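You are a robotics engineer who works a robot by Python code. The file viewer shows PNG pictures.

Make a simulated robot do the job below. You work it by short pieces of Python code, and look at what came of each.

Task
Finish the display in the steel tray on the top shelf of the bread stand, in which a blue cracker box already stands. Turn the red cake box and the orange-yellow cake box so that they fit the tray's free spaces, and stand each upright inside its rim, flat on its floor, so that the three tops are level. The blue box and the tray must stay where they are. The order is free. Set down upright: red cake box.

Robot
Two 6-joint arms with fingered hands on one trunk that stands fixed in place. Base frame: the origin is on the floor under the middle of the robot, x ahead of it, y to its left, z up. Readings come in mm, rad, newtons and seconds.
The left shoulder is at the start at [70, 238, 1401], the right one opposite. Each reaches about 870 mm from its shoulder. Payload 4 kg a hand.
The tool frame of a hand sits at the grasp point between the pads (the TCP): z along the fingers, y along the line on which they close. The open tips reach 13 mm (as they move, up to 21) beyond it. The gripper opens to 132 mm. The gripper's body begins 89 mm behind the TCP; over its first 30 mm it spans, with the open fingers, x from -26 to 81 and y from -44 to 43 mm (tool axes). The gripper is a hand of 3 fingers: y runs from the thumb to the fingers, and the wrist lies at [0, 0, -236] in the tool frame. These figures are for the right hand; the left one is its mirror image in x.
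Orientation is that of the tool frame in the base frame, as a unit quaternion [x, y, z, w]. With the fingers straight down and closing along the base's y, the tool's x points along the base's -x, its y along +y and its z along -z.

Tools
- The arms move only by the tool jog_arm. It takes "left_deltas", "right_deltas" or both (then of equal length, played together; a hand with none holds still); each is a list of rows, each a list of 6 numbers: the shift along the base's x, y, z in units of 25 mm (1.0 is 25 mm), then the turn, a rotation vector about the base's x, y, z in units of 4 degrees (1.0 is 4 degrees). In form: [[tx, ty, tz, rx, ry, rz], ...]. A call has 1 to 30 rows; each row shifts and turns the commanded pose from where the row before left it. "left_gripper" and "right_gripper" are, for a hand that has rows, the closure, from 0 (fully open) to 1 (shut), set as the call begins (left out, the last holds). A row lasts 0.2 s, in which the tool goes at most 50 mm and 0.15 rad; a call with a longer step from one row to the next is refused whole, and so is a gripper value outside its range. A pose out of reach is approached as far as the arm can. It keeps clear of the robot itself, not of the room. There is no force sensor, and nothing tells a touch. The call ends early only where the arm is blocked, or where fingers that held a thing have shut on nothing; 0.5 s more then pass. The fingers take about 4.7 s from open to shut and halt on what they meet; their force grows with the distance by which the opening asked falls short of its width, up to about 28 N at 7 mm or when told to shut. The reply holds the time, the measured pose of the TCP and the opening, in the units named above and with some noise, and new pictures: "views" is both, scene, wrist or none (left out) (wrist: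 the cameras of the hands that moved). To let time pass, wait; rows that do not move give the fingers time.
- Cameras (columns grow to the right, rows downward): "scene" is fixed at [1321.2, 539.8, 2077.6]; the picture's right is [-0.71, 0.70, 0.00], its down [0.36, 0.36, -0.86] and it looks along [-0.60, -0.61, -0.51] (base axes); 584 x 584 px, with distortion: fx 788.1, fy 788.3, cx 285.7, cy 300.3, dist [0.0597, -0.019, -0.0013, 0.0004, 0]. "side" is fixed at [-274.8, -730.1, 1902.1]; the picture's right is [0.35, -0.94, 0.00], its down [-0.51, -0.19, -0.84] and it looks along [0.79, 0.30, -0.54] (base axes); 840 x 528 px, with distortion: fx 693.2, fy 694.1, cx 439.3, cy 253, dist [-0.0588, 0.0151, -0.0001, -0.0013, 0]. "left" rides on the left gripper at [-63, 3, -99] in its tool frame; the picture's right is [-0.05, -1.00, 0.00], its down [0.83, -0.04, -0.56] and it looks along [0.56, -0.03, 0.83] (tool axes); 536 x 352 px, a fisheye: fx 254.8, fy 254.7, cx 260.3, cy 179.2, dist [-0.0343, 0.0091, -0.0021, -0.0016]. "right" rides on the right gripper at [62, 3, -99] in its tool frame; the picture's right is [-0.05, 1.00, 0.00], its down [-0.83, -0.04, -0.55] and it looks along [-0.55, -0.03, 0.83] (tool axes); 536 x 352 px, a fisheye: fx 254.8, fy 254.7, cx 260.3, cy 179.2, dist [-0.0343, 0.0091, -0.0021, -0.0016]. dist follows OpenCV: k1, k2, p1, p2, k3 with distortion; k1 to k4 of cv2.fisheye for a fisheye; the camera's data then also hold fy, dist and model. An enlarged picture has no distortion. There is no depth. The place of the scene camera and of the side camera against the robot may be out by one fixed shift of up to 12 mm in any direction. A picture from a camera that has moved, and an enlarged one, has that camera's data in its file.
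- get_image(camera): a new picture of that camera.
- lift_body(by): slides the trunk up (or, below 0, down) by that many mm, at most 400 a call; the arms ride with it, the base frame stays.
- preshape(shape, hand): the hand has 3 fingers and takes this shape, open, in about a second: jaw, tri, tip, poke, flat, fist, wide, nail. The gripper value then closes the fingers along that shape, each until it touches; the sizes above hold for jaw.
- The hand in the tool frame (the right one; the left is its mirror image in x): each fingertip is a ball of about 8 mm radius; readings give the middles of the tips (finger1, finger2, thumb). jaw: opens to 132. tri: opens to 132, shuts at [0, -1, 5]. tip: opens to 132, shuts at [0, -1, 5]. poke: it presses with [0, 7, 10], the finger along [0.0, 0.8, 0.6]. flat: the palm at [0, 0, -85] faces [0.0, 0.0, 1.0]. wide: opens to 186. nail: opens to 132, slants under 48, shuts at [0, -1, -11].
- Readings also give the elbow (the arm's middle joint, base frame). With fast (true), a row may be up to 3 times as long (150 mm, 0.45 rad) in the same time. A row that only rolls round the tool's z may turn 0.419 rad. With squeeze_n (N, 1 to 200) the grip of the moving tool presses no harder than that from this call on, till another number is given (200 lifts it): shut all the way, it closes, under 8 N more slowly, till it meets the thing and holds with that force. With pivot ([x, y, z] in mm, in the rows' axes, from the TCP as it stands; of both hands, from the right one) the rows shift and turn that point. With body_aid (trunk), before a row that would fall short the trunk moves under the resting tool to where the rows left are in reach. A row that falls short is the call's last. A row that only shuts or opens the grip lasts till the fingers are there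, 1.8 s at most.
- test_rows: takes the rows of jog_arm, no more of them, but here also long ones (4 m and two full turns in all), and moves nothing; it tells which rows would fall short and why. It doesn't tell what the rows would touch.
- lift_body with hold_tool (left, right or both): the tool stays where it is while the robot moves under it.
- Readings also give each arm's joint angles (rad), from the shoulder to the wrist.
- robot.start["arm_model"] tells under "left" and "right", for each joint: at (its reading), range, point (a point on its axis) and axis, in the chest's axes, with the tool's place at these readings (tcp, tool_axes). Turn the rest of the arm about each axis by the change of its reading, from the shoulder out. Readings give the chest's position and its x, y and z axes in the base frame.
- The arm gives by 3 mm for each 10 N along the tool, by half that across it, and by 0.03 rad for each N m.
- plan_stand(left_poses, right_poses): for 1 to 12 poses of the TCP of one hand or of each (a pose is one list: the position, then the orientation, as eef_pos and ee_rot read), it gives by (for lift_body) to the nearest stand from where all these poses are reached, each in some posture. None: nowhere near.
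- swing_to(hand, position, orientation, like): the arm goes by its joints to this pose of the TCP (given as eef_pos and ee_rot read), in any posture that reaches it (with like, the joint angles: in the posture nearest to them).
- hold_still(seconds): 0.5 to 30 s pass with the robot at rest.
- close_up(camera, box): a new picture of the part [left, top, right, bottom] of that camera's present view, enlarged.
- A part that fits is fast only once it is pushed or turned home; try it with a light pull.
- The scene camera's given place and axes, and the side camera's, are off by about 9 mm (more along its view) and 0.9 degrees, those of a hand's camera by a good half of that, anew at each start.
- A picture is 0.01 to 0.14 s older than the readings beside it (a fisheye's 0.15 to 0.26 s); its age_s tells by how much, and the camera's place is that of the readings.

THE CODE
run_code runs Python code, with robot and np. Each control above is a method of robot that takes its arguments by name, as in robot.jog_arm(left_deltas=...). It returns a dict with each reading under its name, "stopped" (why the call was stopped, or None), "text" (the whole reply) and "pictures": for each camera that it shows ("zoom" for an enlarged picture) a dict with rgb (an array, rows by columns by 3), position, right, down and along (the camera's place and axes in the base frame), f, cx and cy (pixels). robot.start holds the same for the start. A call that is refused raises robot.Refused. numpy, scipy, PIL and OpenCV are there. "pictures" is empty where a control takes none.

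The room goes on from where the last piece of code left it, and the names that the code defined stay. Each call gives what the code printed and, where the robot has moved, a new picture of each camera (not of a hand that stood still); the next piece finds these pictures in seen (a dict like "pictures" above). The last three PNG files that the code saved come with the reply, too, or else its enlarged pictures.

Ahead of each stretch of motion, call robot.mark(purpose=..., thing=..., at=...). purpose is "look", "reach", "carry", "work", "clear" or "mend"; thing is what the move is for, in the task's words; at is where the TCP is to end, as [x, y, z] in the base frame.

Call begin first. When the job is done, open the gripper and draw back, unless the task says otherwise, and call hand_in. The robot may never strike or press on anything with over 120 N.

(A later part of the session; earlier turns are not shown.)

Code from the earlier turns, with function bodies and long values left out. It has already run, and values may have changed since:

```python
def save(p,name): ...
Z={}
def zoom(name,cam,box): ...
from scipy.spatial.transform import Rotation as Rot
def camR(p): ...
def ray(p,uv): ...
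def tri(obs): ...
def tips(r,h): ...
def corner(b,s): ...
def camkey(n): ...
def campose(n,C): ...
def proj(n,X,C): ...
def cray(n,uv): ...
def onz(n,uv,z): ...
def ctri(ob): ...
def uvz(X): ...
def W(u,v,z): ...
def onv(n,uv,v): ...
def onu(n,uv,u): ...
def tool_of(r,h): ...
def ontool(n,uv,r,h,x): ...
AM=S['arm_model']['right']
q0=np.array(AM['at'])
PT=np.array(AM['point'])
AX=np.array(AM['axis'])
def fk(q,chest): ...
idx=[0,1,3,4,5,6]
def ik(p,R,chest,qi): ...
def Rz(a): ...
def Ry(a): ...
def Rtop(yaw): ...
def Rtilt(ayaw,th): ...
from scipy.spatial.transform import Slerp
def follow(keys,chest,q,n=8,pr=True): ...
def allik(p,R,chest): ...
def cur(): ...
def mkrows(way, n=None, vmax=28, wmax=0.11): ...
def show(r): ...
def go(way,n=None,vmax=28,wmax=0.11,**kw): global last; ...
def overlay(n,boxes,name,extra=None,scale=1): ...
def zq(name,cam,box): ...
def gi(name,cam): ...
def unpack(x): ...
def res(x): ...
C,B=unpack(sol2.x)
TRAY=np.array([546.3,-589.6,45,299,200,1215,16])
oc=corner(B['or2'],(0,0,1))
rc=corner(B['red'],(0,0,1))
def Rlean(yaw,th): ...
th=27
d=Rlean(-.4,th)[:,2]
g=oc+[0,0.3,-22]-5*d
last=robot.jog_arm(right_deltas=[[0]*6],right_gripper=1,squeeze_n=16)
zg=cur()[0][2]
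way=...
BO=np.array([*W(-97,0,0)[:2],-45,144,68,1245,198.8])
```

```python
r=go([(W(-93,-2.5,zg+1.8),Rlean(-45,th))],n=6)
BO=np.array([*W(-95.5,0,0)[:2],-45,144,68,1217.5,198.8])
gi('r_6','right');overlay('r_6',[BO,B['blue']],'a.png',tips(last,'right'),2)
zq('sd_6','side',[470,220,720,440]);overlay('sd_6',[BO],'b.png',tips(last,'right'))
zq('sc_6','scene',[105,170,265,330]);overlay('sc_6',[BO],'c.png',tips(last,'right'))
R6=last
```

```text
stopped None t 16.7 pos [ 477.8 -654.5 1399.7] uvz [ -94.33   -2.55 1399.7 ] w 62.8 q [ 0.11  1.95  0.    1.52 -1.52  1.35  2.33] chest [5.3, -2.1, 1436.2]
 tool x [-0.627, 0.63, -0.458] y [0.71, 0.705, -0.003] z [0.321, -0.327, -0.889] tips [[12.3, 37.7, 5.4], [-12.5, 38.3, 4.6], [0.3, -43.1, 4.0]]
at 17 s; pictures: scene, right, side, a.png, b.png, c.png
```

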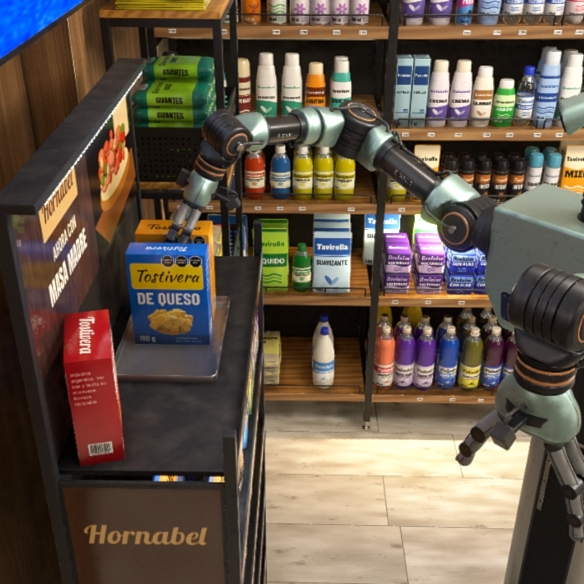

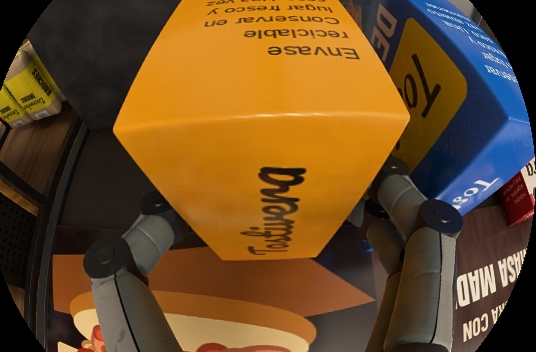

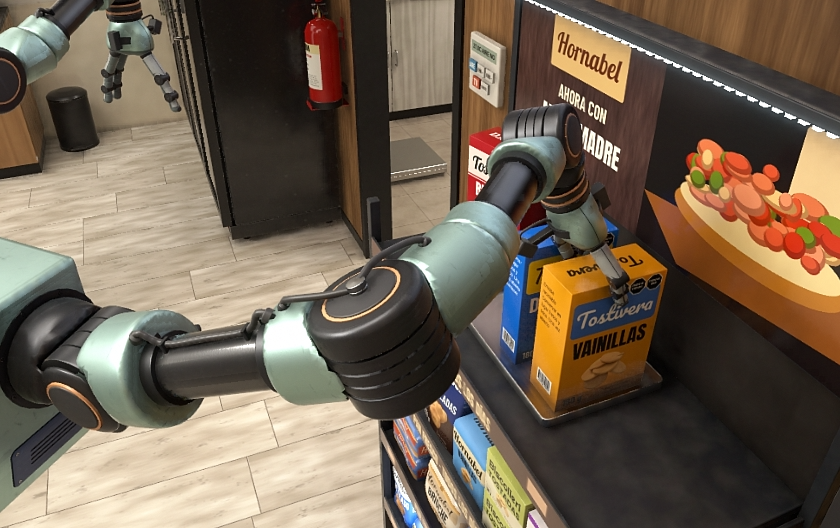

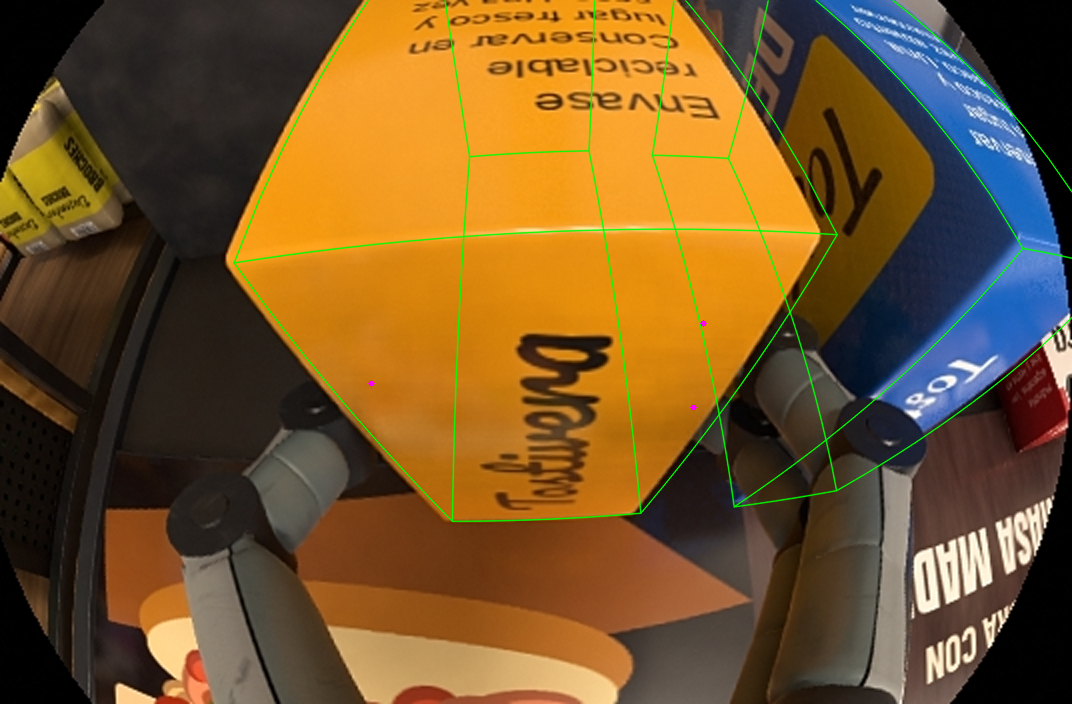

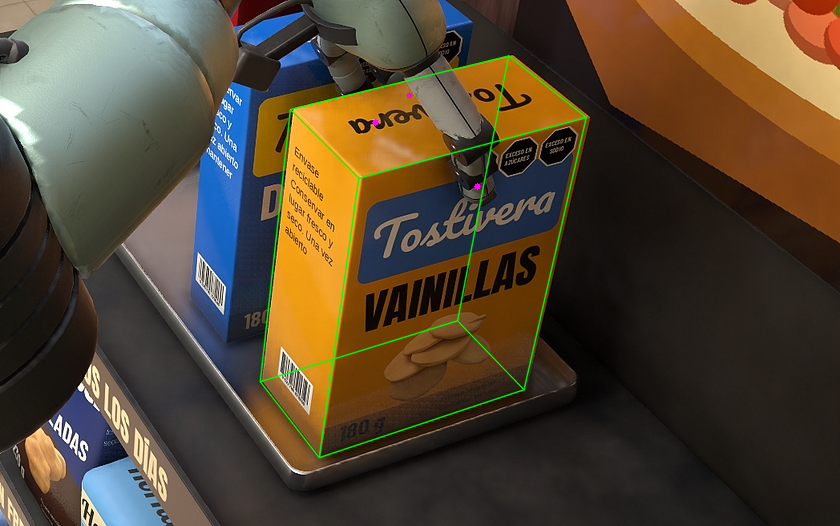

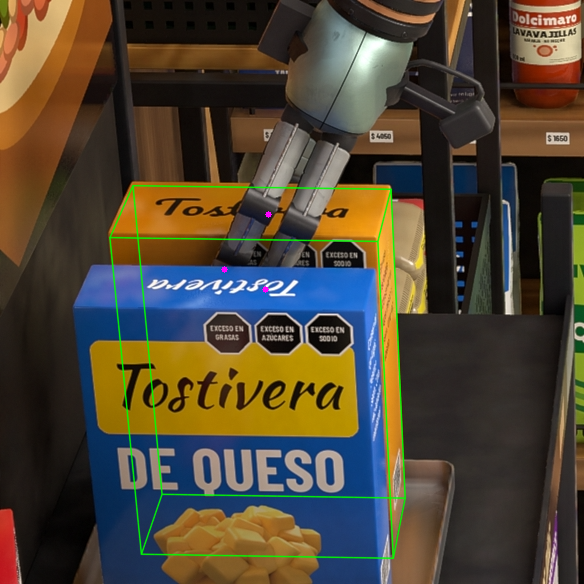

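```python
OBS={'blue':([-25,-75,1215],[25,75,1418]),'or':([-131,-73,1215],[-61,73,1418]),'red':([219,26,1215],[377,131,1414]),'panel':([-410,131,0],[415,200,1683]),'cap':([-410,80,1660],[425,200,1684]),
'shelf':([-410,-190,0],[415,200,1235]),'post':([380,-190,0],[420,-140,1320]),'rack':([-1200,-60,0],[-520,300,1800])}
def spheres(q,chest,half=50):
    p,R,P=fk(q,chest)
    s=[(P[3]+(P[5]-P[3])*t,62) for t in (0,.33,.66,1)]
    s+=[(p+R@np.array(a),r) for a,r in (([0,0,-170],45),([0,0,-115],46),([68,0,-103],20),([-40,0,-115],22),([12,half,5],9),([-12,half,5],9),([0,-half,5],9),([12,half+8,-50],12),([-12,half+8,-50],12),([0,-half-8,-50],12))]
    return p,s
def clear(q,chest,half=50):
    p,s=spheres(q,chest,half);X=uvz(np.array([a for a,_ in s]));r=np.array([b for _,b in s]);best=(1e9,'')
    for k,(lo,hi) in OBS.items():
        dd=(np.linalg.norm(np.maximum(0,np.maximum(np.array(lo)-X,X-np.array(hi))),axis=1)-r).min()
        if dd<best[0]: best=(dd,k)
    return p,best
def swingeval(qa,qb,chest,pr=False):
    ps=[];cs=[]
    for t in np.linspace(0,1,15):
        p,c=clear(qa+(qb-qa)*t,chest);ps.append(p);cs.append(c)
        if pr: print(round(t,2),uvz(p),c)
    ps=np.array(ps);a,b=ps[0],ps[-1];tt=np.clip((ps-a)@(b-a)/((b-a)@(b-a)),0,1)
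    dev=np.linalg.norm(ps-a-tt[:,None]*(b-a),axis=1).max()
    return min(cs),round(dev),round(min(a[2],b[2])-ps[:,2].min()),round(np.linalg.norm(np.diff(ps,axis=0),axis=1).sum())
ch=[8,-2,1487]
sdir=np.array([np.cos(np.radians(-30.46)),np.sin(np.radians(-30.46)),0])
As={}
for nm,(p,R) in {'A0':(W(-93,-3,1452),Rlean(-45,27)),'A1':(W(-93,-35,1490),Rlean(-45,27)),'A2':(W(-40,-70,1490),Rlean(-35,30)),'A3':(W(0,-100,1500),Rlean(-25,35)),'A4':(W(60,-90,1500),Rlean(-20,50))}.items():
    q,e=ik(p,R,ch,[-.3,2.2,0,1.5,-1,1.3,2.2]);As[nm]=q;print(nm,q,round(e,1))
Bs={}
for nm,(p,R) in {'B0':(rc-60*sdir+[0,0,50],Rtilt(-30.46,50)),'B1':(rc-120*sdir+[0,0,70],Rtilt(-30.46,55)),'B2':(rc-170*sdir+[0,0,80],Rtilt(-30.46,60)),'B3':(W(190,-70,1490),Rtilt(-30.46,55))}.items():
    q,e=ik(p,R,ch,[1.1,.2,0,1.1,-.25,-1.4,1.9]);Bs[nm]=q;print(nm,q,round(e,1),uvz(p))
for a in As:
    for b in Bs: print(a,b,swingeval(As[a],Bs[b],ch))
```

```text
A0 [ 0.09  1.97  0.    1.51 -1.49  1.34  2.32] 0.0
A1 [ 0.23  1.98  0.    1.59 -1.49  1.46  2.35] 0.0
A2 [ 0.29  1.97  0.    1.78 -1.5   1.41  2.37] 0.0
A3 [ 0.39  1.93  0.    1.93 -1.53  1.38  2.34] 0.0
A4 [ 0.35  1.88  0.    2.08 -1.81  1.16  2.5 ] 0.0
B0 [ 1.18  0.16  0.    1.25 -0.25 -1.61  1.86] 0.0 [ 283.88   20.82 1463.22]
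B1 [ 1.05  0.11  0.    1.59 -0.33 -1.74  1.82] 0.0 [ 268.81  -37.26 1483.22]
B2 [ 0.95  0.02  0.    1.83 -0.44 -1.78  1.76] 0.0 [ 256.26  -85.65 1493.22]
B3 [ 0.95  0.28  0.    1.9  -0.16 -1.95  1.82] 0.0 [ 190.  -70. 1490.]
A0 B0 ((np.float64(-11.908357749298801), 'cap'), 236, 0, 777)
A0 B1 ((np.float64(-9.0), 'cap'), 221, 3, 739)
A0 B2 ((np.float64(-4.3419421773346585), 'or'), 206, 10, 714)
A0 B3 ((np.float64(2.8887541474812224), 'or'), 237, 3, 771)
A1 B0 ((np.float64(-12.0), 'cap'), 253, 0, 832)
A1 B1 ((np.float64(-9.0), 'cap'), 239, 0, 793)
A1 B2 ((np.float64(25.34229749946757), 'cap'), 225, 10, 767)
A1 B3 ((np.float64(13.96740369429569), 'cap'), 255, 3, 823)
A2 B0 ((np.float64(-9.75870490209122), 'cap'), 285, 0, 900)
A2 B1 ((np.float64(-5.157743202880738), 'cap'), 268, 0, 854)
A2 B2 ((np.float64(40.95123513680973), 'cap'), 254, 0, 820)
A2 B3 ((np.float64(36.154016109678686), 'cap'), 281, 0, 874)
A3 B0 ((np.float64(-9.0), 'panel'), 308, 0, 957)
A3 B1 ((np.float64(3.1784693491675533), 'cap'), 293, 0, 908)
A3 B2 ((np.float64(55.42839009274957), 'cap'), 280, 0, 871)
A3 B3 ((np.float64(46.1845380800351), 'cap'), 307, 0, 921)
A4 B0 ((np.float64(-9.0), 'cap'), 305, 0, 969)
A4 B1 ((np.float64(17.014943991958276), 'cap'), 295, 0, 928)
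A4 B2 ((np.float64(63.164458125070055), 'cap'), 289, 0, 896)
A4 B3 ((np.float64(54.7272487435375), 'cap'), 313, 0, 945)
at 17 s; pictures: none, as the robot has not moved
```

```python
from scipy.optimize import minimize
qa,e=ik(W(-85,-25,1480),Rlean(-42,30),ch,As['A0']);print(qa,e)
qb=Bs['B0']
def cost(x,pr=False):
    qm=np.zeros(7);qm[idx]=x;c=0
    for a,b in ((qa,qm),(qm,qb)):
        ps=[];Rs=[]
        for t in np.linspace(0,1,7):
            q=a+(b-a)*t;p,cl=clear(q,ch);ps.append(p);Rs.append(fk(q,ch)[1])
            if not(a is qa and t==0) and not (b is qb and t>.8): c+=0.5*max(0,65-cl[0])**2
        Rs=Rot.from_matrix(Rs)
        c+=np.linalg.norm(np.diff(ps,axis=0),axis=1).sum()+100*(Rs[1:]*Rs[:-1].inv()).magnitude().sum()+60*np.linalg.norm(a-b)
    return c
s=minimize(cost,[.2,1.1,1.7,-1,-.45,2.1],bounds=[(-1,2),(-.3,1.25),(.3,2.4),(-2.7,2.7),(-1.9,-.45),(-2.9,2.9)],method='L-BFGS-B',options={'maxiter':30})
qm=np.zeros(7);qm[idx]=s.x;print(qm,s.fun)
print(swingeval(qa,qm,ch,True));pm,Rm,_=fk(qm,ch);print(pm,Rm)
follow([(pm,Rm,'m'),(rc-60*sdir+[0,0,50],Rtilt(-30.46,50),'B0')],ch,qm,n=12)
```

```text
[ 0.26  1.91  0.    1.62 -1.58  1.43  2.34] 4.150098478564643e-13
[ 0.92  0.38  0.    2.   -0.09 -1.58  1.53] 1657.3987278422546
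0.0 [ -85.  -25. 1480.] (np.float64(43.72215450298585), 'blue')
0.07 [  -7.47  -22.52 1476.83] (np.float64(33.331805241833116), 'or')
0.14 [  63.26  -29.48 1498.62] (np.float64(43.29945455010981), 'blue')
0.21 [ 118.27  -41.65 1540.64] (np.float64(91.08757815236524), 'blue')
0.29 [ 152.02  -54.37 1594.95] (np.float64(128.15264856652405), 'cap')
0.36 [ 163.21  -63.35 1651.98] (np.float64(114.70072452207138), 'cap')
0.43 [ 154.9   -65.48 1702.31] (np.float64(107.79235377811366), 'cap')
0.5 [ 133.68  -59.48 1738.38] (np.float64(105.47282539338444), 'cap')
0.57 [ 108.21  -46.25 1755.65] (np.float64(101.3604551788534), 'cap')
0.64 [  87.34  -28.78 1753.15] (np.float64(89.19364762850856), 'cap')
0.71 [  78.33  -11.77 1733.25] (np.float64(70.96517877627919), 'cap')
0.79 [  85.41   -0.77 1700.81] (np.float64(60.66960613724906), 'cap')
0.86 [ 108.99   -1.19 1661.97] (np.float64(63.5604705095344), 'cap')
0.93 [ 145.79  -17.17 1622.75] (np.float64(76.0549703199862), 'cap')
1.0 [ 189.58  -50.68 1587.93] (np.float64(97.73813424708723), 'shelf')
((np.float64(33.331805241833116), 'or'), 192, 3, 730)
[ 644.51 -419.71 1587.93] [[ 0.27 -0.37  0.89]
 [ 0.19 -0.88 -0.43]
 [ 0.94  0.29 -0.17]]
B0 [ 1.18  0.16  0.    1.25 -0.25 -1.61  1.86] err 0.0 elbow [  92.36 -329.96 1395.53] wrist [ 238.46 -154.48 1615.17]
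at 17 s; pictures: none, as the robot has not moved
```

```python
AXn=AX/np.maximum(np.linalg.norm(AX,axis=1,keepdims=True),1e-9)
def fkb(Q,chest):
    N=len(Q);R=np.tile(np.eye(3),(N,1,1));t=np.zeros((N,3));pts=[]
    for i in range(7):
        pts.append(R@PT[i]+t)
        if i==2: continue
        Ri=Rot.from_rotvec(AXn[i]*(Q[:,i]-q0[i])[:,None]).as_matrix()
        t=np.einsum('nij,nj->ni',R,PT[i]-Ri@PT[i])+t;R=R@Ri
    c=np.array(chest,float);return R@np.array(AM['tcp'])+t+c,R@np.array(AM['tool_axes']).T,np.stack(pts,1)+c
HP=np.array([[0,0,-236],[0,0,-170],[0,0,-115],[68,0,-103],[-40,0,-115],[12,50,5],[-12,50,5],[0,-50,5],[12,58,-50],[-12,58,-50],[0,-58,-50]]);HR=np.array([62,62,62,62,45,46,20,22,9,9,9,12,12,12])
def clearb(Q,chest):
    p,R,P=fkb(Q,chest);X=np.concatenate([np.stack([P[:,3]+(P[:,5]-P[:,3])*t for t in (0,.33,.66)],1),p[:,None]+np.einsum('nij,kj->nki',R,HP)],1);X=uvz(X)
    D=np.min([(np.linalg.norm(np.maximum(0,np.maximum(np.array(lo)-X,X-np.array(hi))),axis=2)-HR).min(1) for lo,hi in OBS.values()],0)
    return p,R,D
pb,Rb,_=fk(qb,ch)
def costv(Xs):
    Xs=Xs.T;N=len(Xs);Qm=np.zeros((N,7));Qm[:,idx]=Xs;T=np.linspace(0,1,11)
    Q=qa+(Qm-qa)[:,None]*T[None,:,None];p,R,D=clearb(Q.reshape(-1,7),ch);p=p.reshape(N,11,3);R=R.reshape(N,11,3,3);D=D.reshape(N,11)
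    ang=lambda A,B_: np.arccos(np.clip(((A*B_).sum((-1,-2))-1)/2,-1,1))
    return np.linalg.norm(np.diff(p,axis=1),axis=2).sum(1)+np.linalg.norm(p[:,-1]-pb,axis=1)+100*(ang(R[:,1:],R[:,:-1]).sum(1)+ang(R[:,-1],Rb))+60*(np.linalg.norm(Qm-qa,axis=1)+np.linalg.norm(Qm-qb,axis=1))+.5*(np.maximum(0,np.r_[0,45,45,50,55,60,60,60,60,70,80]-D)**2).sum(1)
from scipy.optimize import differential_evolution
for A in ((W(-85,-25,1480),Rlean(-42,30)),(W(-70,-50,1500),Rlean(-30,45))):
  qa,e=ik(*A,ch,As['A0']);print('A',qa,e)
  s=differential_evolution(costv,[(-1,2),(-.3,1.25),(.3,2.4),(-2.7,2.7),(-1.9,-.45),(-2.9,2.9)],vectorized=True,updating='deferred',seed=0,maxiter=200,popsize=25,tol=1e-4,polish=False)
  qm=np.zeros(7);qm[idx]=s.x;print(qm,s.fun)
  print(swingeval(qa,qm,ch,True));pm,Rm,_=fk(qm,ch);print(pm,Rm)
  follow([(pm,Rm,'m'),(pb,Rb,'B0')],ch,qm,n=12)
```

```text
A [ 0.26  1.91  0.    1.62 -1.58  1.43  2.34] 4.150098478564643e-13
[ 0.47  1.25  0.    2.05  0.24 -0.78  1.69] 1535.9449420385072
0.0 [ -85.  -25. 1480.] (np.float64(43.72215450298585), 'blue')
0.07 [ -22.51  -32.62 1474.28] (np.float64(33.31079030928436), 'or')
0.14 [  35.89  -46.19 1481.79] (np.float64(31.710334119037952), 'blue')
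0.21 [  86.63  -62.88 1501.32] (np.float64(50.693916513321426), 'blue')
0.29 [ 127.06  -79.74 1530.4 ] (np.float64(86.89671277287034), 'blue')
0.36 [ 155.74  -94.   1565.66] (np.float64(118.66526063738894), 'blue')
0.43 [ 172.51 -103.47 1603.14] (np.float64(152.6294898732227), 'blue')
0.5 [ 178.41 -106.73 1638.77] (np.float64(155.44070221782823), 'blue')
0.57 [ 175.52 -103.35 1668.78] (np.float64(151.19500113333854), 'blue')
0.64 [ 166.64  -93.91 1690.06] (np.float64(148.5448950210711), 'blue')
0.71 [ 154.84  -79.94 1700.46] (np.float64(139.48233888279393), 'cap')
0.79 [ 143.13  -63.73 1698.95] (np.float64(127.1944082714632), 'cap')
0.86 [ 134.    -48.08 1685.67] (np.float64(113.48106827837236), 'cap')
0.93 [ 129.14  -35.92 1661.81] (np.float64(90.88512591091721), 'cap')
1.0 [ 129.26  -30.   1629.42] (np.float64(79.7251372354817), 'cap')
((np.float64(31.710334119037952), 'blue'), 96, 6, 538)
[ 616.48 -476.99 1629.42] [[ 0.02 -0.3   0.95]
 [ 0.77 -0.6  -0.21]
 [ 0.64  0.74  0.22]]
B0 [ 1.18  0.16  0.    1.25 -0.25 -1.61  1.86] err 0.0 elbow [  92.36 -329.96 1395.53] wrist [ 238.46 -154.48 1615.17]
A [ 0.63  1.57  0.    1.81 -1.93  1.69  2.21] 27.57324633074029
[ 0.73  0.16  0.    1.52 -1.56 -0.45  2.07] 1269.0511158615707
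0.0 [ -58.17  -41.7  1510.46] (np.float64(69.92149305278326), 'blue')
0.07 [  -1.44  -28.82 1502.28] (np.float64(67.11268141354859), 'or')
0.14 [  53.54  -22.18 1502.12] (np.float64(58.24034053556147), 'blue')
0.21 [ 104.43  -20.38 1509.43] (np.float64(72.77633243895748), 'blue')
0.29 [ 149.35  -21.86 1523.05] (np.float64(90.47953234793796), 'blue')
0.36 [ 186.95  -24.99 1541.32] (np.float64(91.15830185280103), 'or')
0.43 [ 216.54  -28.31 1562.22] (np.float64(75.6182547634659), 'or')
0.5 [ 238.09  -30.59 1583.52] (np.float64(63.0066253101741), 'blue')
0.57 [ 252.19  -31.   1602.96] (np.float64(56.75726075348912), 'blue')
0.64 [ 259.96  -29.17 1618.42] (np.float64(54.327811400138486), 'blue')
0.71 [ 262.94  -25.2  1628.1 ] (np.float64(61.782351375068984), 'blue')
0.79 [ 262.95  -19.72 1630.62] (np.float64(79.26208235472697), 'shelf')
0.86 [ 261.86  -13.8  1625.19] (np.float64(80.01616255736567), 'shelf')
0.93 [ 261.47   -8.86 1611.58] (np.float64(86.09930372506108), 'shelf')
1.0 [ 263.31   -6.59 1590.24] (np.float64(92.7328844999778), 'cap')
((np.float64(54.327811400138486), 'blue'), 42, 8, 424)
[ 727.83 -398.75 1590.24] [[ 0.08 -0.75  0.66]
 [ 0.85 -0.3  -0.44]
 [ 0.52  0.6   0.61]]
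B0 [ 1.18  0.16  0.    1.25 -0.25 -1.61  1.86] err 0.0 elbow [  92.36 -329.96 1395.53] wrist [ 238.46 -154.48 1615.17]
at 17 s; pictures: none, as the robot has not moved
```

```python
qs=As['A0'];ps_,Rs_,_=fk(qs,ch)
ang=lambda A,B_: np.arccos(np.clip(((A*B_).sum((-1,-2))-1)/2,-1,1))
def costv2(Xs):
    Xs=Xs.T;N=len(Xs);Qm=np.zeros((N,7));Qm[:,idx]=Xs[:,6:];Qa=np.zeros((N,7));Qa[:,idx]=Xs[:,:6];T=np.linspace(0,1,11)
    Q=Qa[:,None]+(Qm-Qa)[:,None]*T[None,:,None];p,R,D=clearb(Q.reshape(-1,7),ch);p=p.reshape(N,11,3);R=R.reshape(N,11,3,3);D=D.reshape(N,11)
    return (np.linalg.norm(np.diff(p,axis=1),axis=2).sum(1)+np.linalg.norm(p[:,-1]-pb,axis=1)+np.linalg.norm(p[:,0]-ps_,axis=1)+100*(ang(R[:,1:],R[:,:-1]).sum(1)+ang(R[:,-1],Rb)+ang(R[:,0],Rs_))
      +60*(np.linalg.norm(Qm-Qa,axis=1)+np.linalg.norm(Qm-qb,axis=1)+np.linalg.norm(Qa-qs,axis=1))+.5*(np.maximum(0,np.r_[70,65,65,65,65,65,65,65,65,70,80]-D)**2).sum(1))
sols=[]
for seed in (0,1):
  s=differential_evolution(costv2,[(-.8,1),(1.87,2.45),(.5,2.3),(-2.6,0),(.5,1.9),(0,2.85),(-1,2),(-.3,1.2),(.3,2.4),(-2.7,2.7),(-1.9,-.55),(-2.85,2.85)],vectorized=True,updating='deferred',seed=seed,maxiter=500,popsize=15,tol=1e-4,polish=False)
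  qa=np.zeros(7);qa[idx]=s.x[:6];qm=np.zeros(7);qm[idx]=s.x[6:];print(qa,qm,s.fun);sols.append((qa,qm))
  pa,Ra,_=fk(qa,ch);print(uvz(pa),Ra);follow([(ps_,Rs_,'s'),(pa,Ra,'A')],ch,qs,n=10)
  print(swingeval(qa,qm,ch,True));pm,Rm,_=fk(qm,ch);print(pm,Rm)
  follow([(pm,Rm,'m'),(pb,Rb,'B0')],ch,qm,n=12)
```

```text
[-0.02  1.94  0.    1.62 -0.38  0.5   2.47] [ 0.2   1.15  0.    2.1  -0.01 -0.55  2.24] 1122.242817409493
[ 147.94  -39.55 1520.16] [[-0.34  0.41  0.85]
 [ 0.92 -0.06  0.39]
 [ 0.21  0.91 -0.35]]
A [-0.02  1.94  0.    1.62 -0.38  0.5   2.47] err 0.0 elbow [-274.65 -348.47 1602.76] wrist [ -59.84 -115.58 1603.44]
0.0 [ 147.94  -39.55 1520.16] (np.float64(81.12959918940099), 'blue')
0.07 [ 154.67  -39.56 1522.83] (np.float64(87.66290136068376), 'blue')
0.14 [ 160.37  -39.61 1525.85] (np.float64(88.38245341576388), 'blue')
0.21 [ 165.06  -39.72 1528.98] (np.float64(84.55277967335186), 'blue')
0.29 [ 168.81  -39.9  1531.99] (np.float64(81.14956424571022), 'or')
0.36 [ 171.7   -40.19 1534.65] (np.float64(73.19654985758166), 'blue')
0.43 [ 173.87  -40.64 1536.78] (np.float64(67.5529672023124), 'blue')
0.5 [ 175.46  -41.34 1538.23] (np.float64(64.60355290767862), 'blue')
0.57 [ 176.63  -42.37 1538.88] (np.float64(64.41934435810752), 'blue')
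0.64 [ 177.55  -43.83 1538.65] (np.float64(65.78824709520768), 'blue')
0.71 [ 178.39  -45.83 1537.5 ] (np.float64(64.80547874666907), 'blue')
0.79 [ 179.31  -48.48 1535.44] (np.float64(65.49742094098852), 'blue')
0.86 [ 180.46  -51.9  1532.49] (np.float64(68.04759315157429), 'blue')
0.93 [ 181.97  -56.19 1528.73] (np.float64(72.53719750175826), 'blue')
1.0 [ 183.93  -61.46 1524.26] (np.float64(78.9349148046861), 'blue')
((np.float64(64.41934435810752), 'blue'), 20, 0, 61)
[ 632.9  -416.08 1524.26] [[-0.17 -0.12  0.98]
 [ 0.47 -0.88 -0.03]
 [ 0.87  0.45  0.2 ]]
B0 [ 1.18  0.16  0.    1.25 -0.25 -1.61  1.86] err 0.0 elbow [  92.36 -329.96 1395.53] wrist [ 238.46 -154.48 1615.17]
[-0.02  1.93  0.    1.62 -0.36  0.5   2.44] [ 0.2   1.15  0.    2.1   0.01 -0.55  2.22] 1122.3259165448478
[ 149.34  -41.18 1518.58] [[-0.35  0.4   0.85]
 [ 0.91 -0.06  0.4 ]
 [ 0.21  0.91 -0.35]]
A [-0.02  1.93  0.    1.62 -0.36  0.5   2.44] err 0.0 elbow [-274.96 -347.76 1600.81] wrist [ -59.75 -115.24 1600.34]
0.0 [ 149.34  -41.18 1518.58] (np.float64(80.63470381412488), 'blue')
0.07 [ 155.91  -41.04 1521.43] (np.float64(87.45820622947039), 'blue')
0.14 [ 161.46  -40.95 1524.58] (np.float64(86.87195892933369), 'blue')
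0.21 [ 166.02  -40.93 1527.79] (np.float64(83.32540985123356), 'blue')
0.29 [ 169.66  -40.99 1530.83] (np.float64(80.00187773788025), 'blue')
0.36 [ 172.46  -41.17 1533.5 ] (np.float64(72.39731389186588), 'blue')
0.43 [ 174.57  -41.55 1535.61] (np.float64(67.19443578213506), 'blue')
0.5 [ 176.12  -42.19 1537.03] (np.float64(64.637904875181), 'blue')
0.57 [ 177.27  -43.18 1537.64] (np.float64(64.76500325502828), 'blue')
0.64 [ 178.18  -44.63 1537.38] (np.float64(65.60923168285278), 'blue')
0.71 [ 179.02  -46.63 1536.2 ] (np.float64(64.72147643409588), 'blue')
0.79 [ 179.95  -49.31 1534.11] (np.float64(65.47026885391276), 'blue')
0.86 [ 181.1   -52.76 1531.16] (np.float64(68.0371116813736), 'blue')
0.93 [ 182.6   -57.1  1527.41] (np.float64(72.50412669200703), 'blue')
1.0 [ 184.54  -62.44 1522.96] (np.float64(78.84388350839374), 'blue')
((np.float64(64.637904875181), 'blue'), 21, 0, 60)
[ 632.64 -414.96 1522.96] [[-0.16 -0.11  0.98]
 [ 0.48 -0.88 -0.02]
 [ 0.86  0.47  0.19]]
B0 [ 1.18  0.16  0.    1.25 -0.25 -1.61  1.86] err 0.0 elbow [  92.36 -329.96 1395.53] wrist [ 238.46 -154.48 1615.17]
at 17 s; pictures: none, as the robot has not moved
```

```python
robot.mark(purpose='clear',thing='orange-yellow cake box',at=W(-93,-3,1453).tolist())
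last=robot.jog_arm(right_deltas=[[0]*6],right_gripper=0.40);show(last)
assert last['right_width']>72
last=robot.lift_body(by=54);show(last)
zq('sd_7','side',[470,220,720,440]);overlay('sd_7',[BO,B['blue']],'b.png',tips(last,'right'))
qa,qm=sols[0];pa,Ra,_=fk(qa,ch);pm,Rm,_=fk(qm,ch)
def checkway(way,n=None,**kw):
    rows,pp,rr=mkrows(way,n,**kw);q=np.array(last['right_joint angles']);c=np.array(last['chest position'])+[3,0,-3]
    for i in range(len(pp)):
        q,e=ik(pp[i],rr[i].as_matrix(),c,q);print(i,uvz(pp[i]),q,round(e,1),'%.0f %s'%clear(q,c)[1])
    print(robot.test_rows(right_deltas=rows)['text'])
Rmid=Slerp([0,1],Rot.from_matrix([cur()[1],Ra]))(0.2).as_matrix()
wayA=[(W(-55,-10,1480),Rmid),(pa,Ra)]
checkway(wayA)
```

```text
stopped None t 18.9 pos [ 475.6 -654.5 1397.6] uvz [ -95.88   -4.1  1397.6 ] w 77.8 q [ 0.12  1.95  0.    1.53 -1.52  1.35  2.33] chest [4.4, -2.8, 1437.3]
 tool x [-0.628, 0.629, -0.458] y [0.709, 0.705, -0.003] z [0.321, -0.327, -0.889] tips [[12.5, 46.7, 5.1], [-11.8, 47.0, 5.0], [-0.9, -48.5, 3.5]]
stopped None t 20.1 pos [ 477.7 -655.6 1451. ] uvz [ -95.18   -1.84 1451.  ] w 77.8 q [ 0.11  1.95  0.    1.52 -1.52  1.35  2.33] chest [4.5, -2.3, 1490.7]
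 tool x [-0.628, 0.63, -0.457] y [0.709, 0.705, -0.002] z [0.322, -0.325, -0.889] tips [[12.5, 46.7, 5.1], [-11.8, 47.0, 5.0], [-0.9, -48.5, 3.5]]
0 [ -95.18   -1.84 1451.  ] [ 0.1   1.96  0.    1.52 -1.51  1.34  2.33] 0.0 19 or
1 [ -91.51   -2.64 1454.19] [ 0.09  1.97  0.    1.51 -1.48  1.33  2.33] 0.0 23 blue
2 [ -84.11   -4.22 1460.66] [ 0.09  1.99  0.    1.49 -1.41  1.31  2.33] 0.0 26 or
3 [ -72.72   -6.58 1469.88] [ 0.08  2.01  0.    1.46 -1.32  1.28  2.33] 0.0 31 or
4 [ -56.68   -9.69 1479.33] [ 0.08  2.03  0.    1.44 -1.22  1.25  2.35] 0.0 36 or
5 [ -39.67  -12.76 1485.62] [ 0.08  2.03  0.    1.43 -1.13  1.21  2.37] 0.0 37 or
6 [ -22.24  -15.78 1491.6 ] [ 0.08  2.03  0.    1.42 -1.05  1.17  2.39] 0.0 39 or
7 [  -4.33  -18.76 1497.21] [ 0.08  2.02  0.    1.42 -0.97  1.13  2.42] 0.0 43 or
8 [  14.06  -21.68 1502.39] [ 0.09  2.01  0.    1.43 -0.91  1.08  2.45] 0.0 42 blue
9 [  32.99  -24.56 1507.05] [ 0.09  1.99  0.    1.45 -0.85  1.02  2.49] 0.0 43 blue
10 [  52.47  -27.39 1511.13] [ 0.09  1.97  0.    1.47 -0.8   0.95  2.52] 0.0 44 blue
11 [  72.55  -30.17 1514.54] [ 0.09  1.95  0.    1.5  -0.75  0.88  2.55] 0.0 50 blue
12 [  93.25  -32.9  1517.22] [ 0.08  1.93  0.    1.53 -0.69  0.79  2.57] 0.0 64 blue
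13 [ 114.6   -35.6  1519.07] [ 0.05  1.92  0.    1.57 -0.61  0.68  2.57] 0.0 66 blue
14 [ 131.07  -37.59 1519.89] [ 0.02  1.93  0.    1.6  -0.52  0.59  2.54] 0.0 72 blue
15 [ 142.27  -38.9  1520.13] [-0.    1.93  0.    1.61 -0.43  0.53  2.49] 0.0 78 blue
16 [ 147.94  -39.55 1520.16] [-0.02  1.94  0.    1.62 -0.37  0.5   2.46] 0.0 81 blue
every row is in reach
right fingertips at the last pose, as now bent (base frame): [[641.0, -446.0, 1564.0], [649.0, -468.0, 1559.0], [605.0, -452.0, 1474.0]]
at 20 s; pictures: scene, right, left, side, b.png
```

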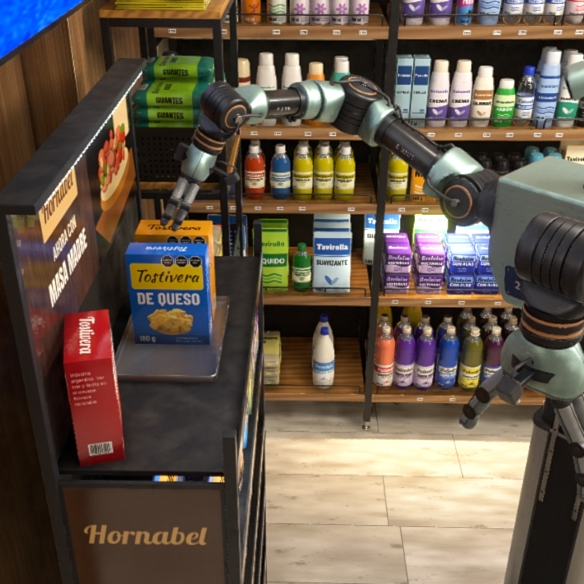

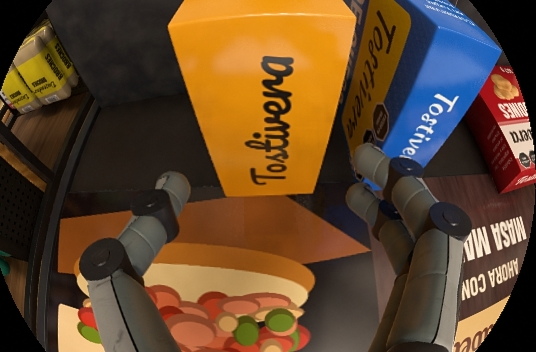

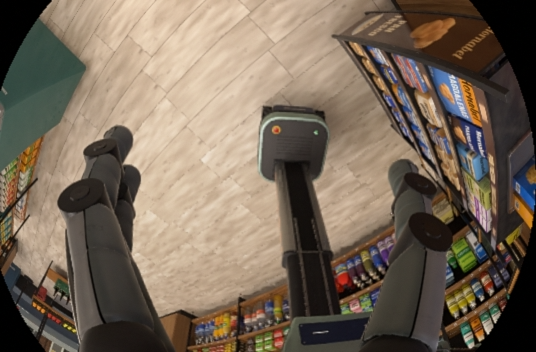

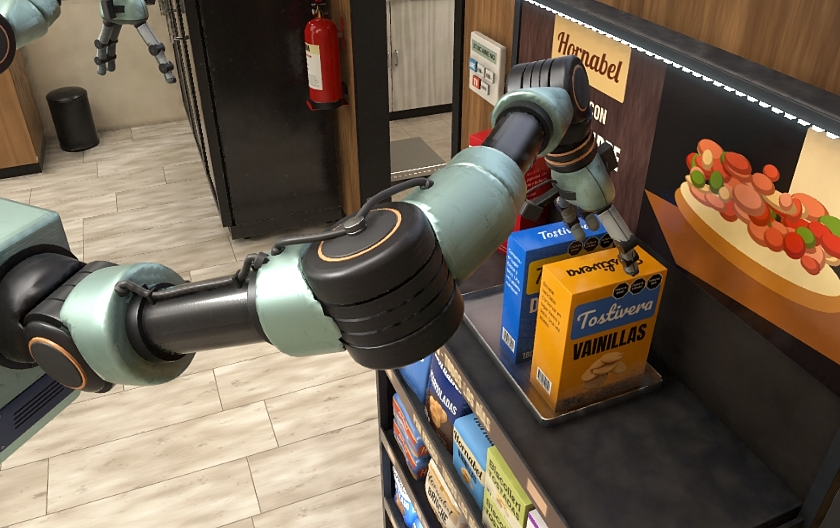

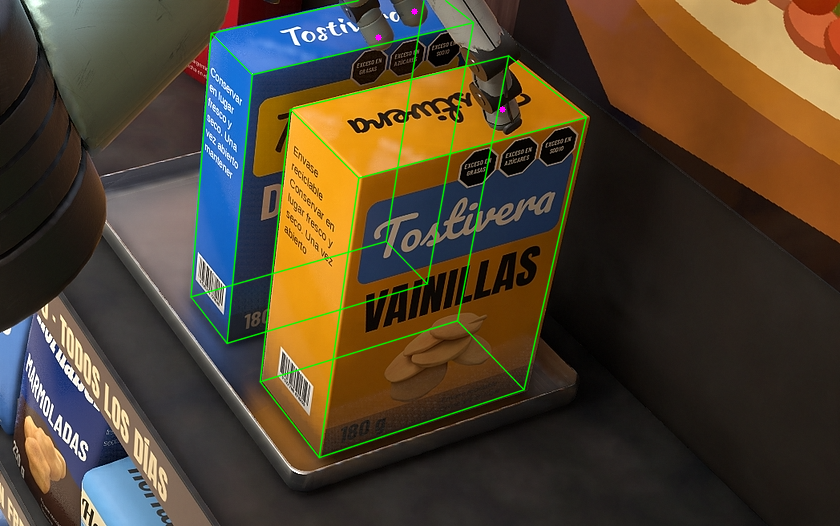

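```python
robot.mark(purpose='reach',thing='red cake box',at=(rc+[0,0,-15]).tolist())
r=go(wayA)
assert r['stopped'] is None and np.abs(np.array(r['right_joint angles'])-qa).max()<0.25
print(swingeval(np.array(r['right_joint angles']),qm,ch))
try:
    last=robot.swing_to(hand='right',position=pm.tolist(),orientation=Rot.from_matrix(Rm).as_quat().tolist(),like=qm.tolist());show(last);print(last['text'][:300])
except robot.Refused as e: print('refused',e)
```

```text
stopped None t 24.2 pos [ 621.8 -454.9 1521.5] uvz [ 148.63  -41.86 1521.5 ] w 77.6 q [-0.01  1.94  0.    1.63 -0.38  0.49  2.47] chest [4.2, -0.7, 1491.1]
 tool x [-0.341, 0.915, 0.213] y [0.411, -0.059, 0.91] z [0.846, 0.398, -0.356] tips [[12.5, 46.7, 5.1], [-11.8, 47.0, 5.0], [-0.9, -48.5, 3.5]]
((np.float64(65.4520447711671), 'blue'), 21, 0, 59)
refused it found no way there; nothing moved
at 24 s; pictures: scene, right, side
```

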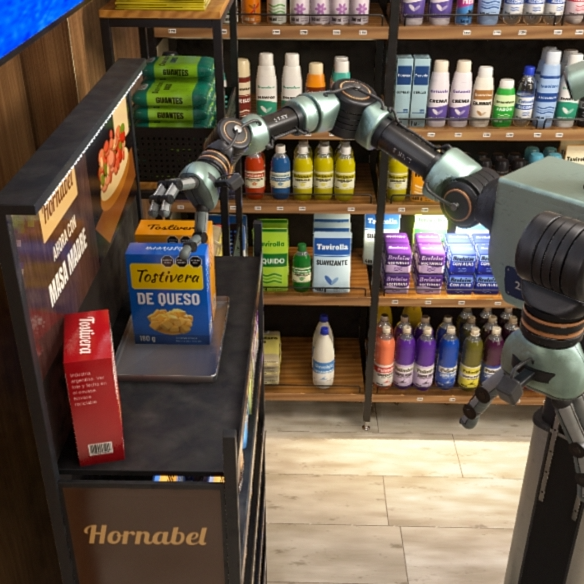

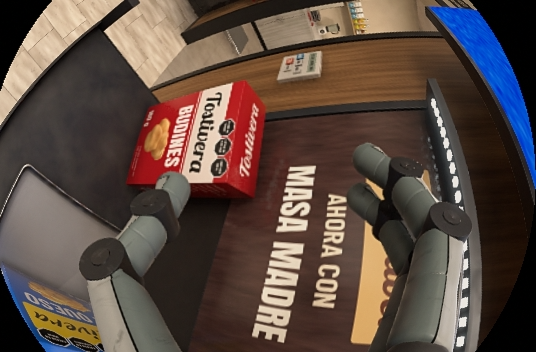

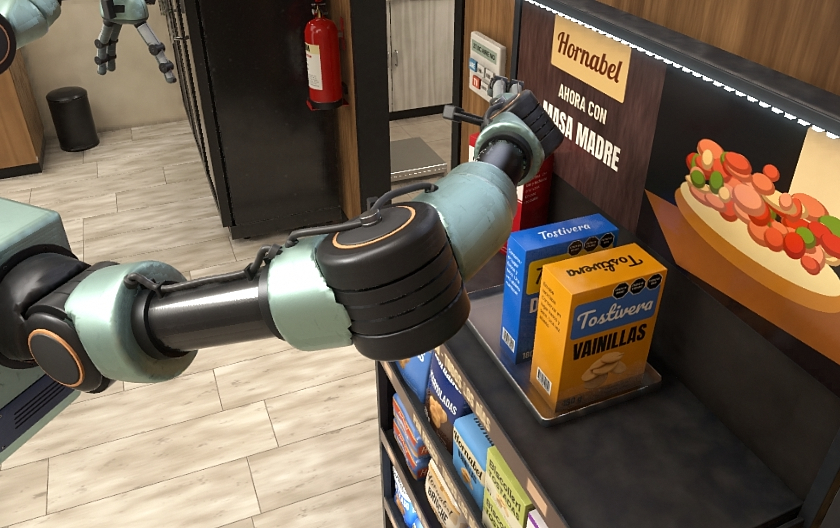

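```python
qn=np.array(last['right_joint angles'])
gi('r_8','right');zq('r_8z','right',[115,65,285,215]);R8=last;overlay('r_8z',[B['red']],'a.png',None,2)
for nm,q in [('M',qm)]+list(Bs.items()):
    p,R,_=fk(q,ch);rows,_,_=mkrows([(p,R)])
    print(nm,q,swingeval(qn,q,ch));print('   ',robot.test_rows(right_deltas=rows)['text'])
    print('   ',robot.plan_stand(right_poses=[p.tolist()+Rot.from_matrix(R).as_quat().tolist()])['text'])
print(swingeval(qn,Bs['B2'],ch,True))
```

```text
M [ 0.2   1.15  0.    2.1  -0.01 -0.55  2.24] ((np.float64(65.4520447711671), 'blue'), 21, 0, 59)
    right hand would fall short: row 5, 6, 7, 8, 9, 10, 11, 13 (row 5: joint 6 at its end (1 is at the shoulder); short by 4.0 mm and 0.105 rad; another posture of the arm reaches the last pose; with body_aid the robot looks for a place from which the rows are in reach)
right fingertips at the last pose, as now bent (base frame): [[630.0, -454.0, 1556.0], [634.0, -465.0, 1535.0], [642.0, -374.0, 1502.0]]
    by: 0.0
B0 [ 1.18  0.16  0.    1.25 -0.25 -1.61  1.86] ((np.float64(-9.0), 'cap'), 276, 8, 738)
    right hand would fall short: row 6, 7, 8, 12, 13, 14, 15, 16, 18, 19, 20, 21 (row 6: joint 6 at its end (1 is at the shoulder); short by 7.0 mm and 0.105 rad; another posture of the arm reaches the last pose; with body_aid the robot looks for a place from which the rows are in reach)
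right fingertips at the last pose, as now bent (base frame): [[748.0, -451.0, 1468.0], [734.0, -443.0, 1449.0], [790.0, -364.0, 1459.0]]
    by: 0.0
B1 [ 1.05  0.11  0.    1.59 -0.33 -1.74  1.82] ((np.float64(-8.084316818408297), 'cap'), 212, 4, 591)
    right hand would fall short: row 5, 6, 7, 8, 9, 10, 11, 12, 13, 17, 18, 19, 20 (row 5: joint 6 at its end (1 is at the shoulder); short by 6.0 mm and 0.087 rad; another posture of the arm reaches the last pose; with body_aid the robot looks for a place from which the rows are in reach)
right fingertips at the last pose, as now bent (base frame): [[695.0, -421.0, 1489.0], [683.0, -414.0, 1470.0], [738.0, -335.0, 1480.0]]
    by: 0.0
B2 [ 0.95  0.02  0.    1.83 -0.44 -1.78  1.76] ((np.float64(13.551678969253675), 'cap'), 160, 1, 477)
    right hand would fall short: row 4, 5, 6, 7, 8, 9, 10, 11, 12, 13, 14, 15, 16, 17, 18 (row 4: joint 6 at its end (1 is at the shoulder); short by 4.0 mm and 0.052 rad; another posture of the arm reaches the last pose; with body_aid the robot looks for a place from which the rows are in reach)
right fingertips at the last pose, as now bent (base frame): [[651.0, -396.0, 1499.0], [641.0, -389.0, 1479.0], [695.0, -310.0, 1490.0]]
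    by: 0.0
B3 [ 0.95  0.28  0.    1.9  -0.16 -1.95  1.82] ((np.float64(-3.9421308098943157), 'cap'), 187, 0, 494)
    right hand would fall short: row 4, 5, 6, 7, 8, 9, 10, 11, 12, 13, 14, 15, 16, 17, 18, 19 (row 4: joint 6 at its end (1 is at the shoulder); short by 3.0 mm and 0.087 rad; another posture of the arm reaches the last pose; with body_aid the robot looks for a place from which the rows are in reach)
right fingertips at the last pose, as now bent (base frame): [[616.0, -454.0, 1495.0], [604.0, -447.0, 1475.0], [658.0, -367.0, 1486.0]]
    by: 0.0
0.0 [ 149.73  -41.59 1521.37] (np.float64(83.1101422579017), 'blue')
0.07 [ 142.35  -15.4  1547.92] (np.float64(87.6382430418225), 'cap')
0.14 [ 129.71    8.43 1571.05] (np.float64(56.19150997419078), 'cap')
0.21 [ 113.51   29.52 1588.55] (np.float64(32.53441697573585), 'cap')
0.29 [  96.1    47.5  1598.86] (np.float64(18.374145275670145), 'cap')
0.36 [  80.19   61.97 1601.24] (np.float64(13.551678969253675), 'cap')
0.43 [  68.54   72.45 1595.88] (np.float64(15.050134091520942), 'cap')
0.5 [  63.6    78.28 1583.83] (np.float64(29.977515046019974), 'cap')
0.57 [  67.27   78.68 1566.91] (np.float64(35.82048932212258), 'panel')
0.64 [  80.56   72.71 1547.44] (np.float64(43.23611166761219), 'panel')
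0.71 [ 103.48   59.33 1528.01] (np.float64(57.28951891095164), 'panel')
0.79 [ 134.98   37.52 1511.1 ] (np.float64(77.04198121824308), 'panel')
0.86 [ 172.98    6.4  1498.81] (np.float64(71.36063135126041), 'red')
0.93 [ 214.58  -34.61 1492.63] (np.float64(88.83975726020637), 'red')
1.0 [ 256.26  -85.65 1493.22] (np.float64(112.1480456481538), 'red')
((np.float64(13.551678969253675), 'cap'), 160, 1, 477)
at 24 s; pictures: scene, side, a.png
```

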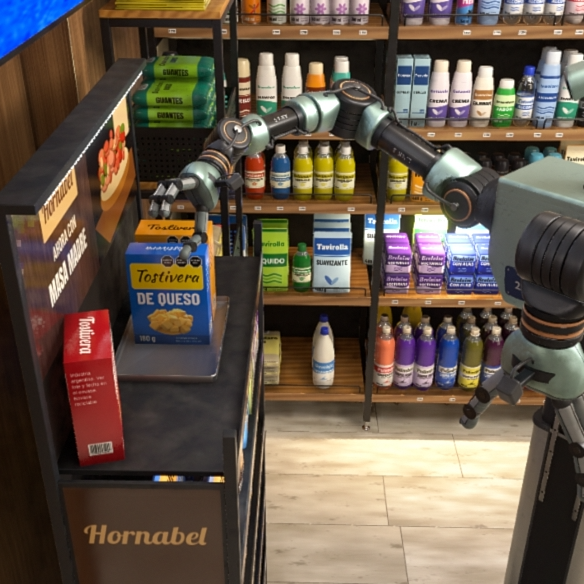

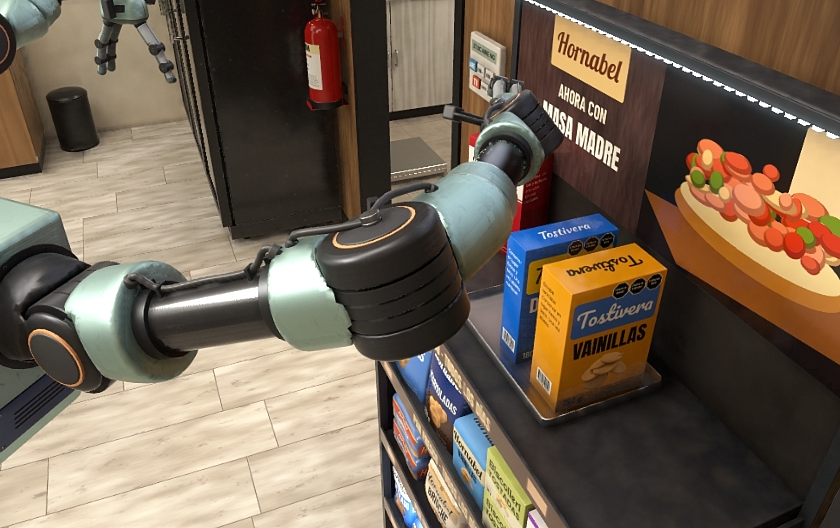

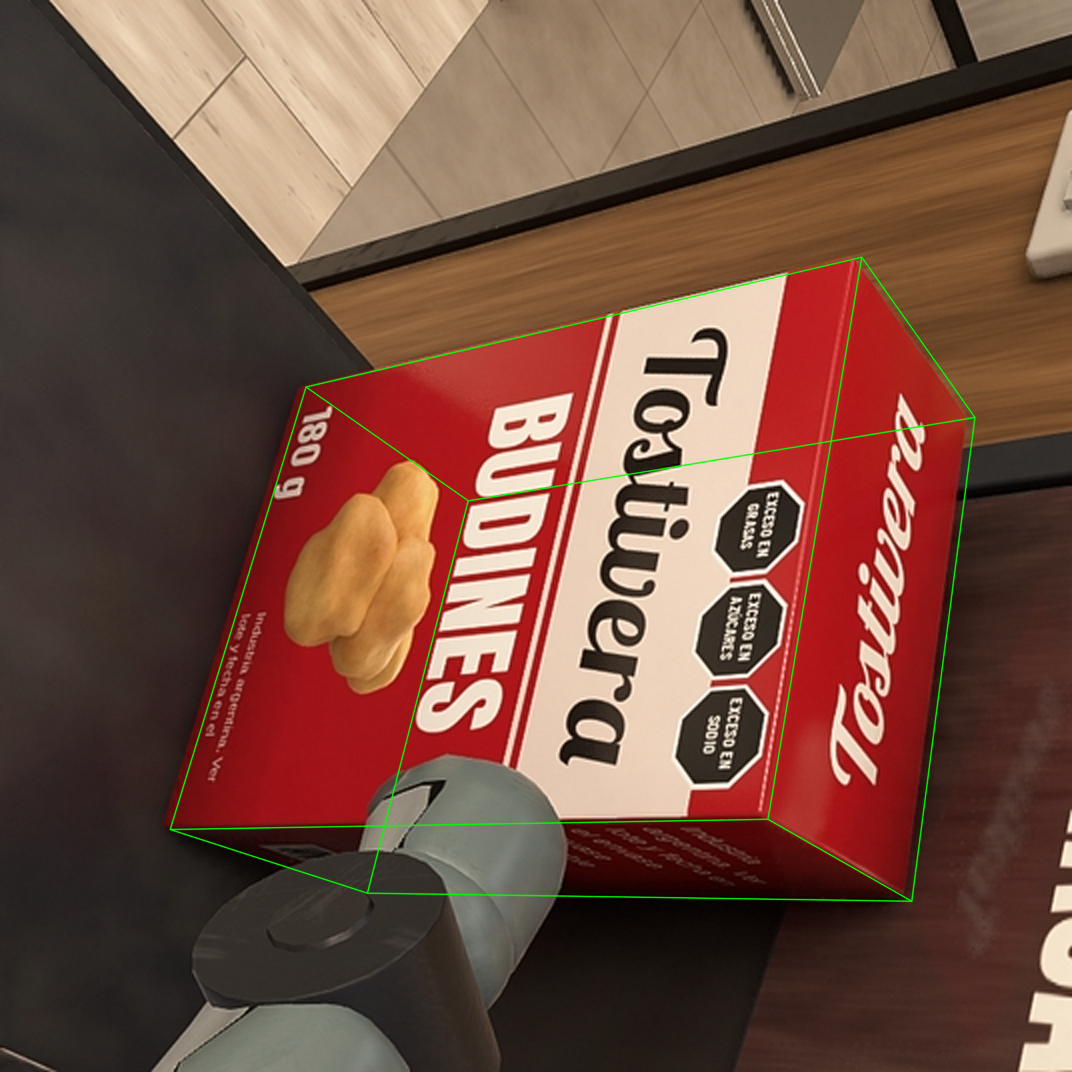

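```python
def jrows(Q):
    p,R,_=fkb(np.array(Q),ch);rr=Rot.from_matrix(R)
    return np.c_[np.diff(p,axis=0)/25,np.degrees((rr[1:]*rr[:-1].inv()).as_rotvec())/4].tolist()
for n1 in (8,12,18):
    Q=np.r_[np.linspace(qn,qm,n1+1),np.linspace(qm,qb,13)[1:]]
    print(n1,robot.test_rows(right_deltas=jrows(Q))['text'])
qa=qn
def mk(cl):
  def costv(Xs):
    Xs=Xs.T;N=len(Xs);Qm=np.zeros((N,7));Qm[:,idx]=Xs;T=np.linspace(0,1,11)
    Q=qa+(Qm-qa)[:,None]*T[None,:,None];p,R,D=clearb(Q.reshape(-1,7),ch);p=p.reshape(N,11,3);R=R.reshape(N,11,3,3);D=D.reshape(N,11)
    return np.linalg.norm(np.diff(p,axis=1),axis=2).sum(1)+np.linalg.norm(p[:,-1]-pb,axis=1)+100*(ang(R[:,1:],R[:,:-1]).sum(1)+ang(R[:,-1],Rb))+60*(np.linalg.norm(Qm-qa,axis=1)+np.linalg.norm(Qm-qb,axis=1))+.5*(np.maximum(0,np.linspace(80,cl,11)-D)**2).sum(1)
  return costv
cands=[]
for cl,q2m,q6m in ((80,1.15,-.6),(100,1.0,-.8),(110,.7,-1.0),(130,.5,-1.3)):
  s=differential_evolution(mk(cl),[(-1,2),(-.3,q2m),(.3,2.0),(-2.7,2.7),(-1.85,q6m),(-2.8,2.8)],vectorized=True,updating='deferred',seed=0,maxiter=200,popsize=25,tol=1e-4,polish=False)
  q=np.zeros(7);q[idx]=s.x;cands.append(q);p,R,_=fk(q,ch);print(q,round(s.fun),uvz(p),R[:,2],swingeval(qn,q,ch))
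```

```text
8 every row is in reach
right fingertips at the last pose, as now bent (base frame): [[747.0, -452.0, 1468.0], [733.0, -444.0, 1449.0], [788.0, -365.0, 1460.0]]
12 every row is in reach
right fingertips at the last pose, as now bent (base frame): [[747.0, -452.0, 1468.0], [733.0, -444.0, 1449.0], [788.0, -365.0, 1460.0]]
18 every row is in reach
right fingertips at the last pose, as now bent (base frame): [[746.0, -452.0, 1468.0], [733.0, -444.0, 1449.0], [788.0, -365.0, 1460.0]]
[ 0.33  1.15  0.    2.    0.21 -0.6   1.56] 739 [ 163.49  -21.65 1549.39] [ 0.98 -0.1   0.16] ((np.float64(74.93371055217335), 'cap'), 30, 0, 100)
[ 0.81  1.    0.    2.    0.46 -0.8   1.14] 1130 [ 148.14  -66.18 1734.19] [ 0.93 -0.08  0.36] ((np.float64(80.29285825023253), 'cap'), 53, 0, 261)
[ 1.14  0.7   0.    2.    0.23 -1.    1.25] 1411 [ 125.22 -111.48 1845.69] [ 0.82 -0.19  0.54] ((np.float64(77.2252869505414), 'cap'), 79, 0, 385)
[ 1.48  0.5   0.    2.    0.12 -1.3   1.32] 1797 [  80.36 -182.39 1936.54] [ 0.77 -0.26  0.58] ((np.float64(74.38288647490994), 'cap'), 121, 0, 527)
at 24 s; pictures: scene, side
```

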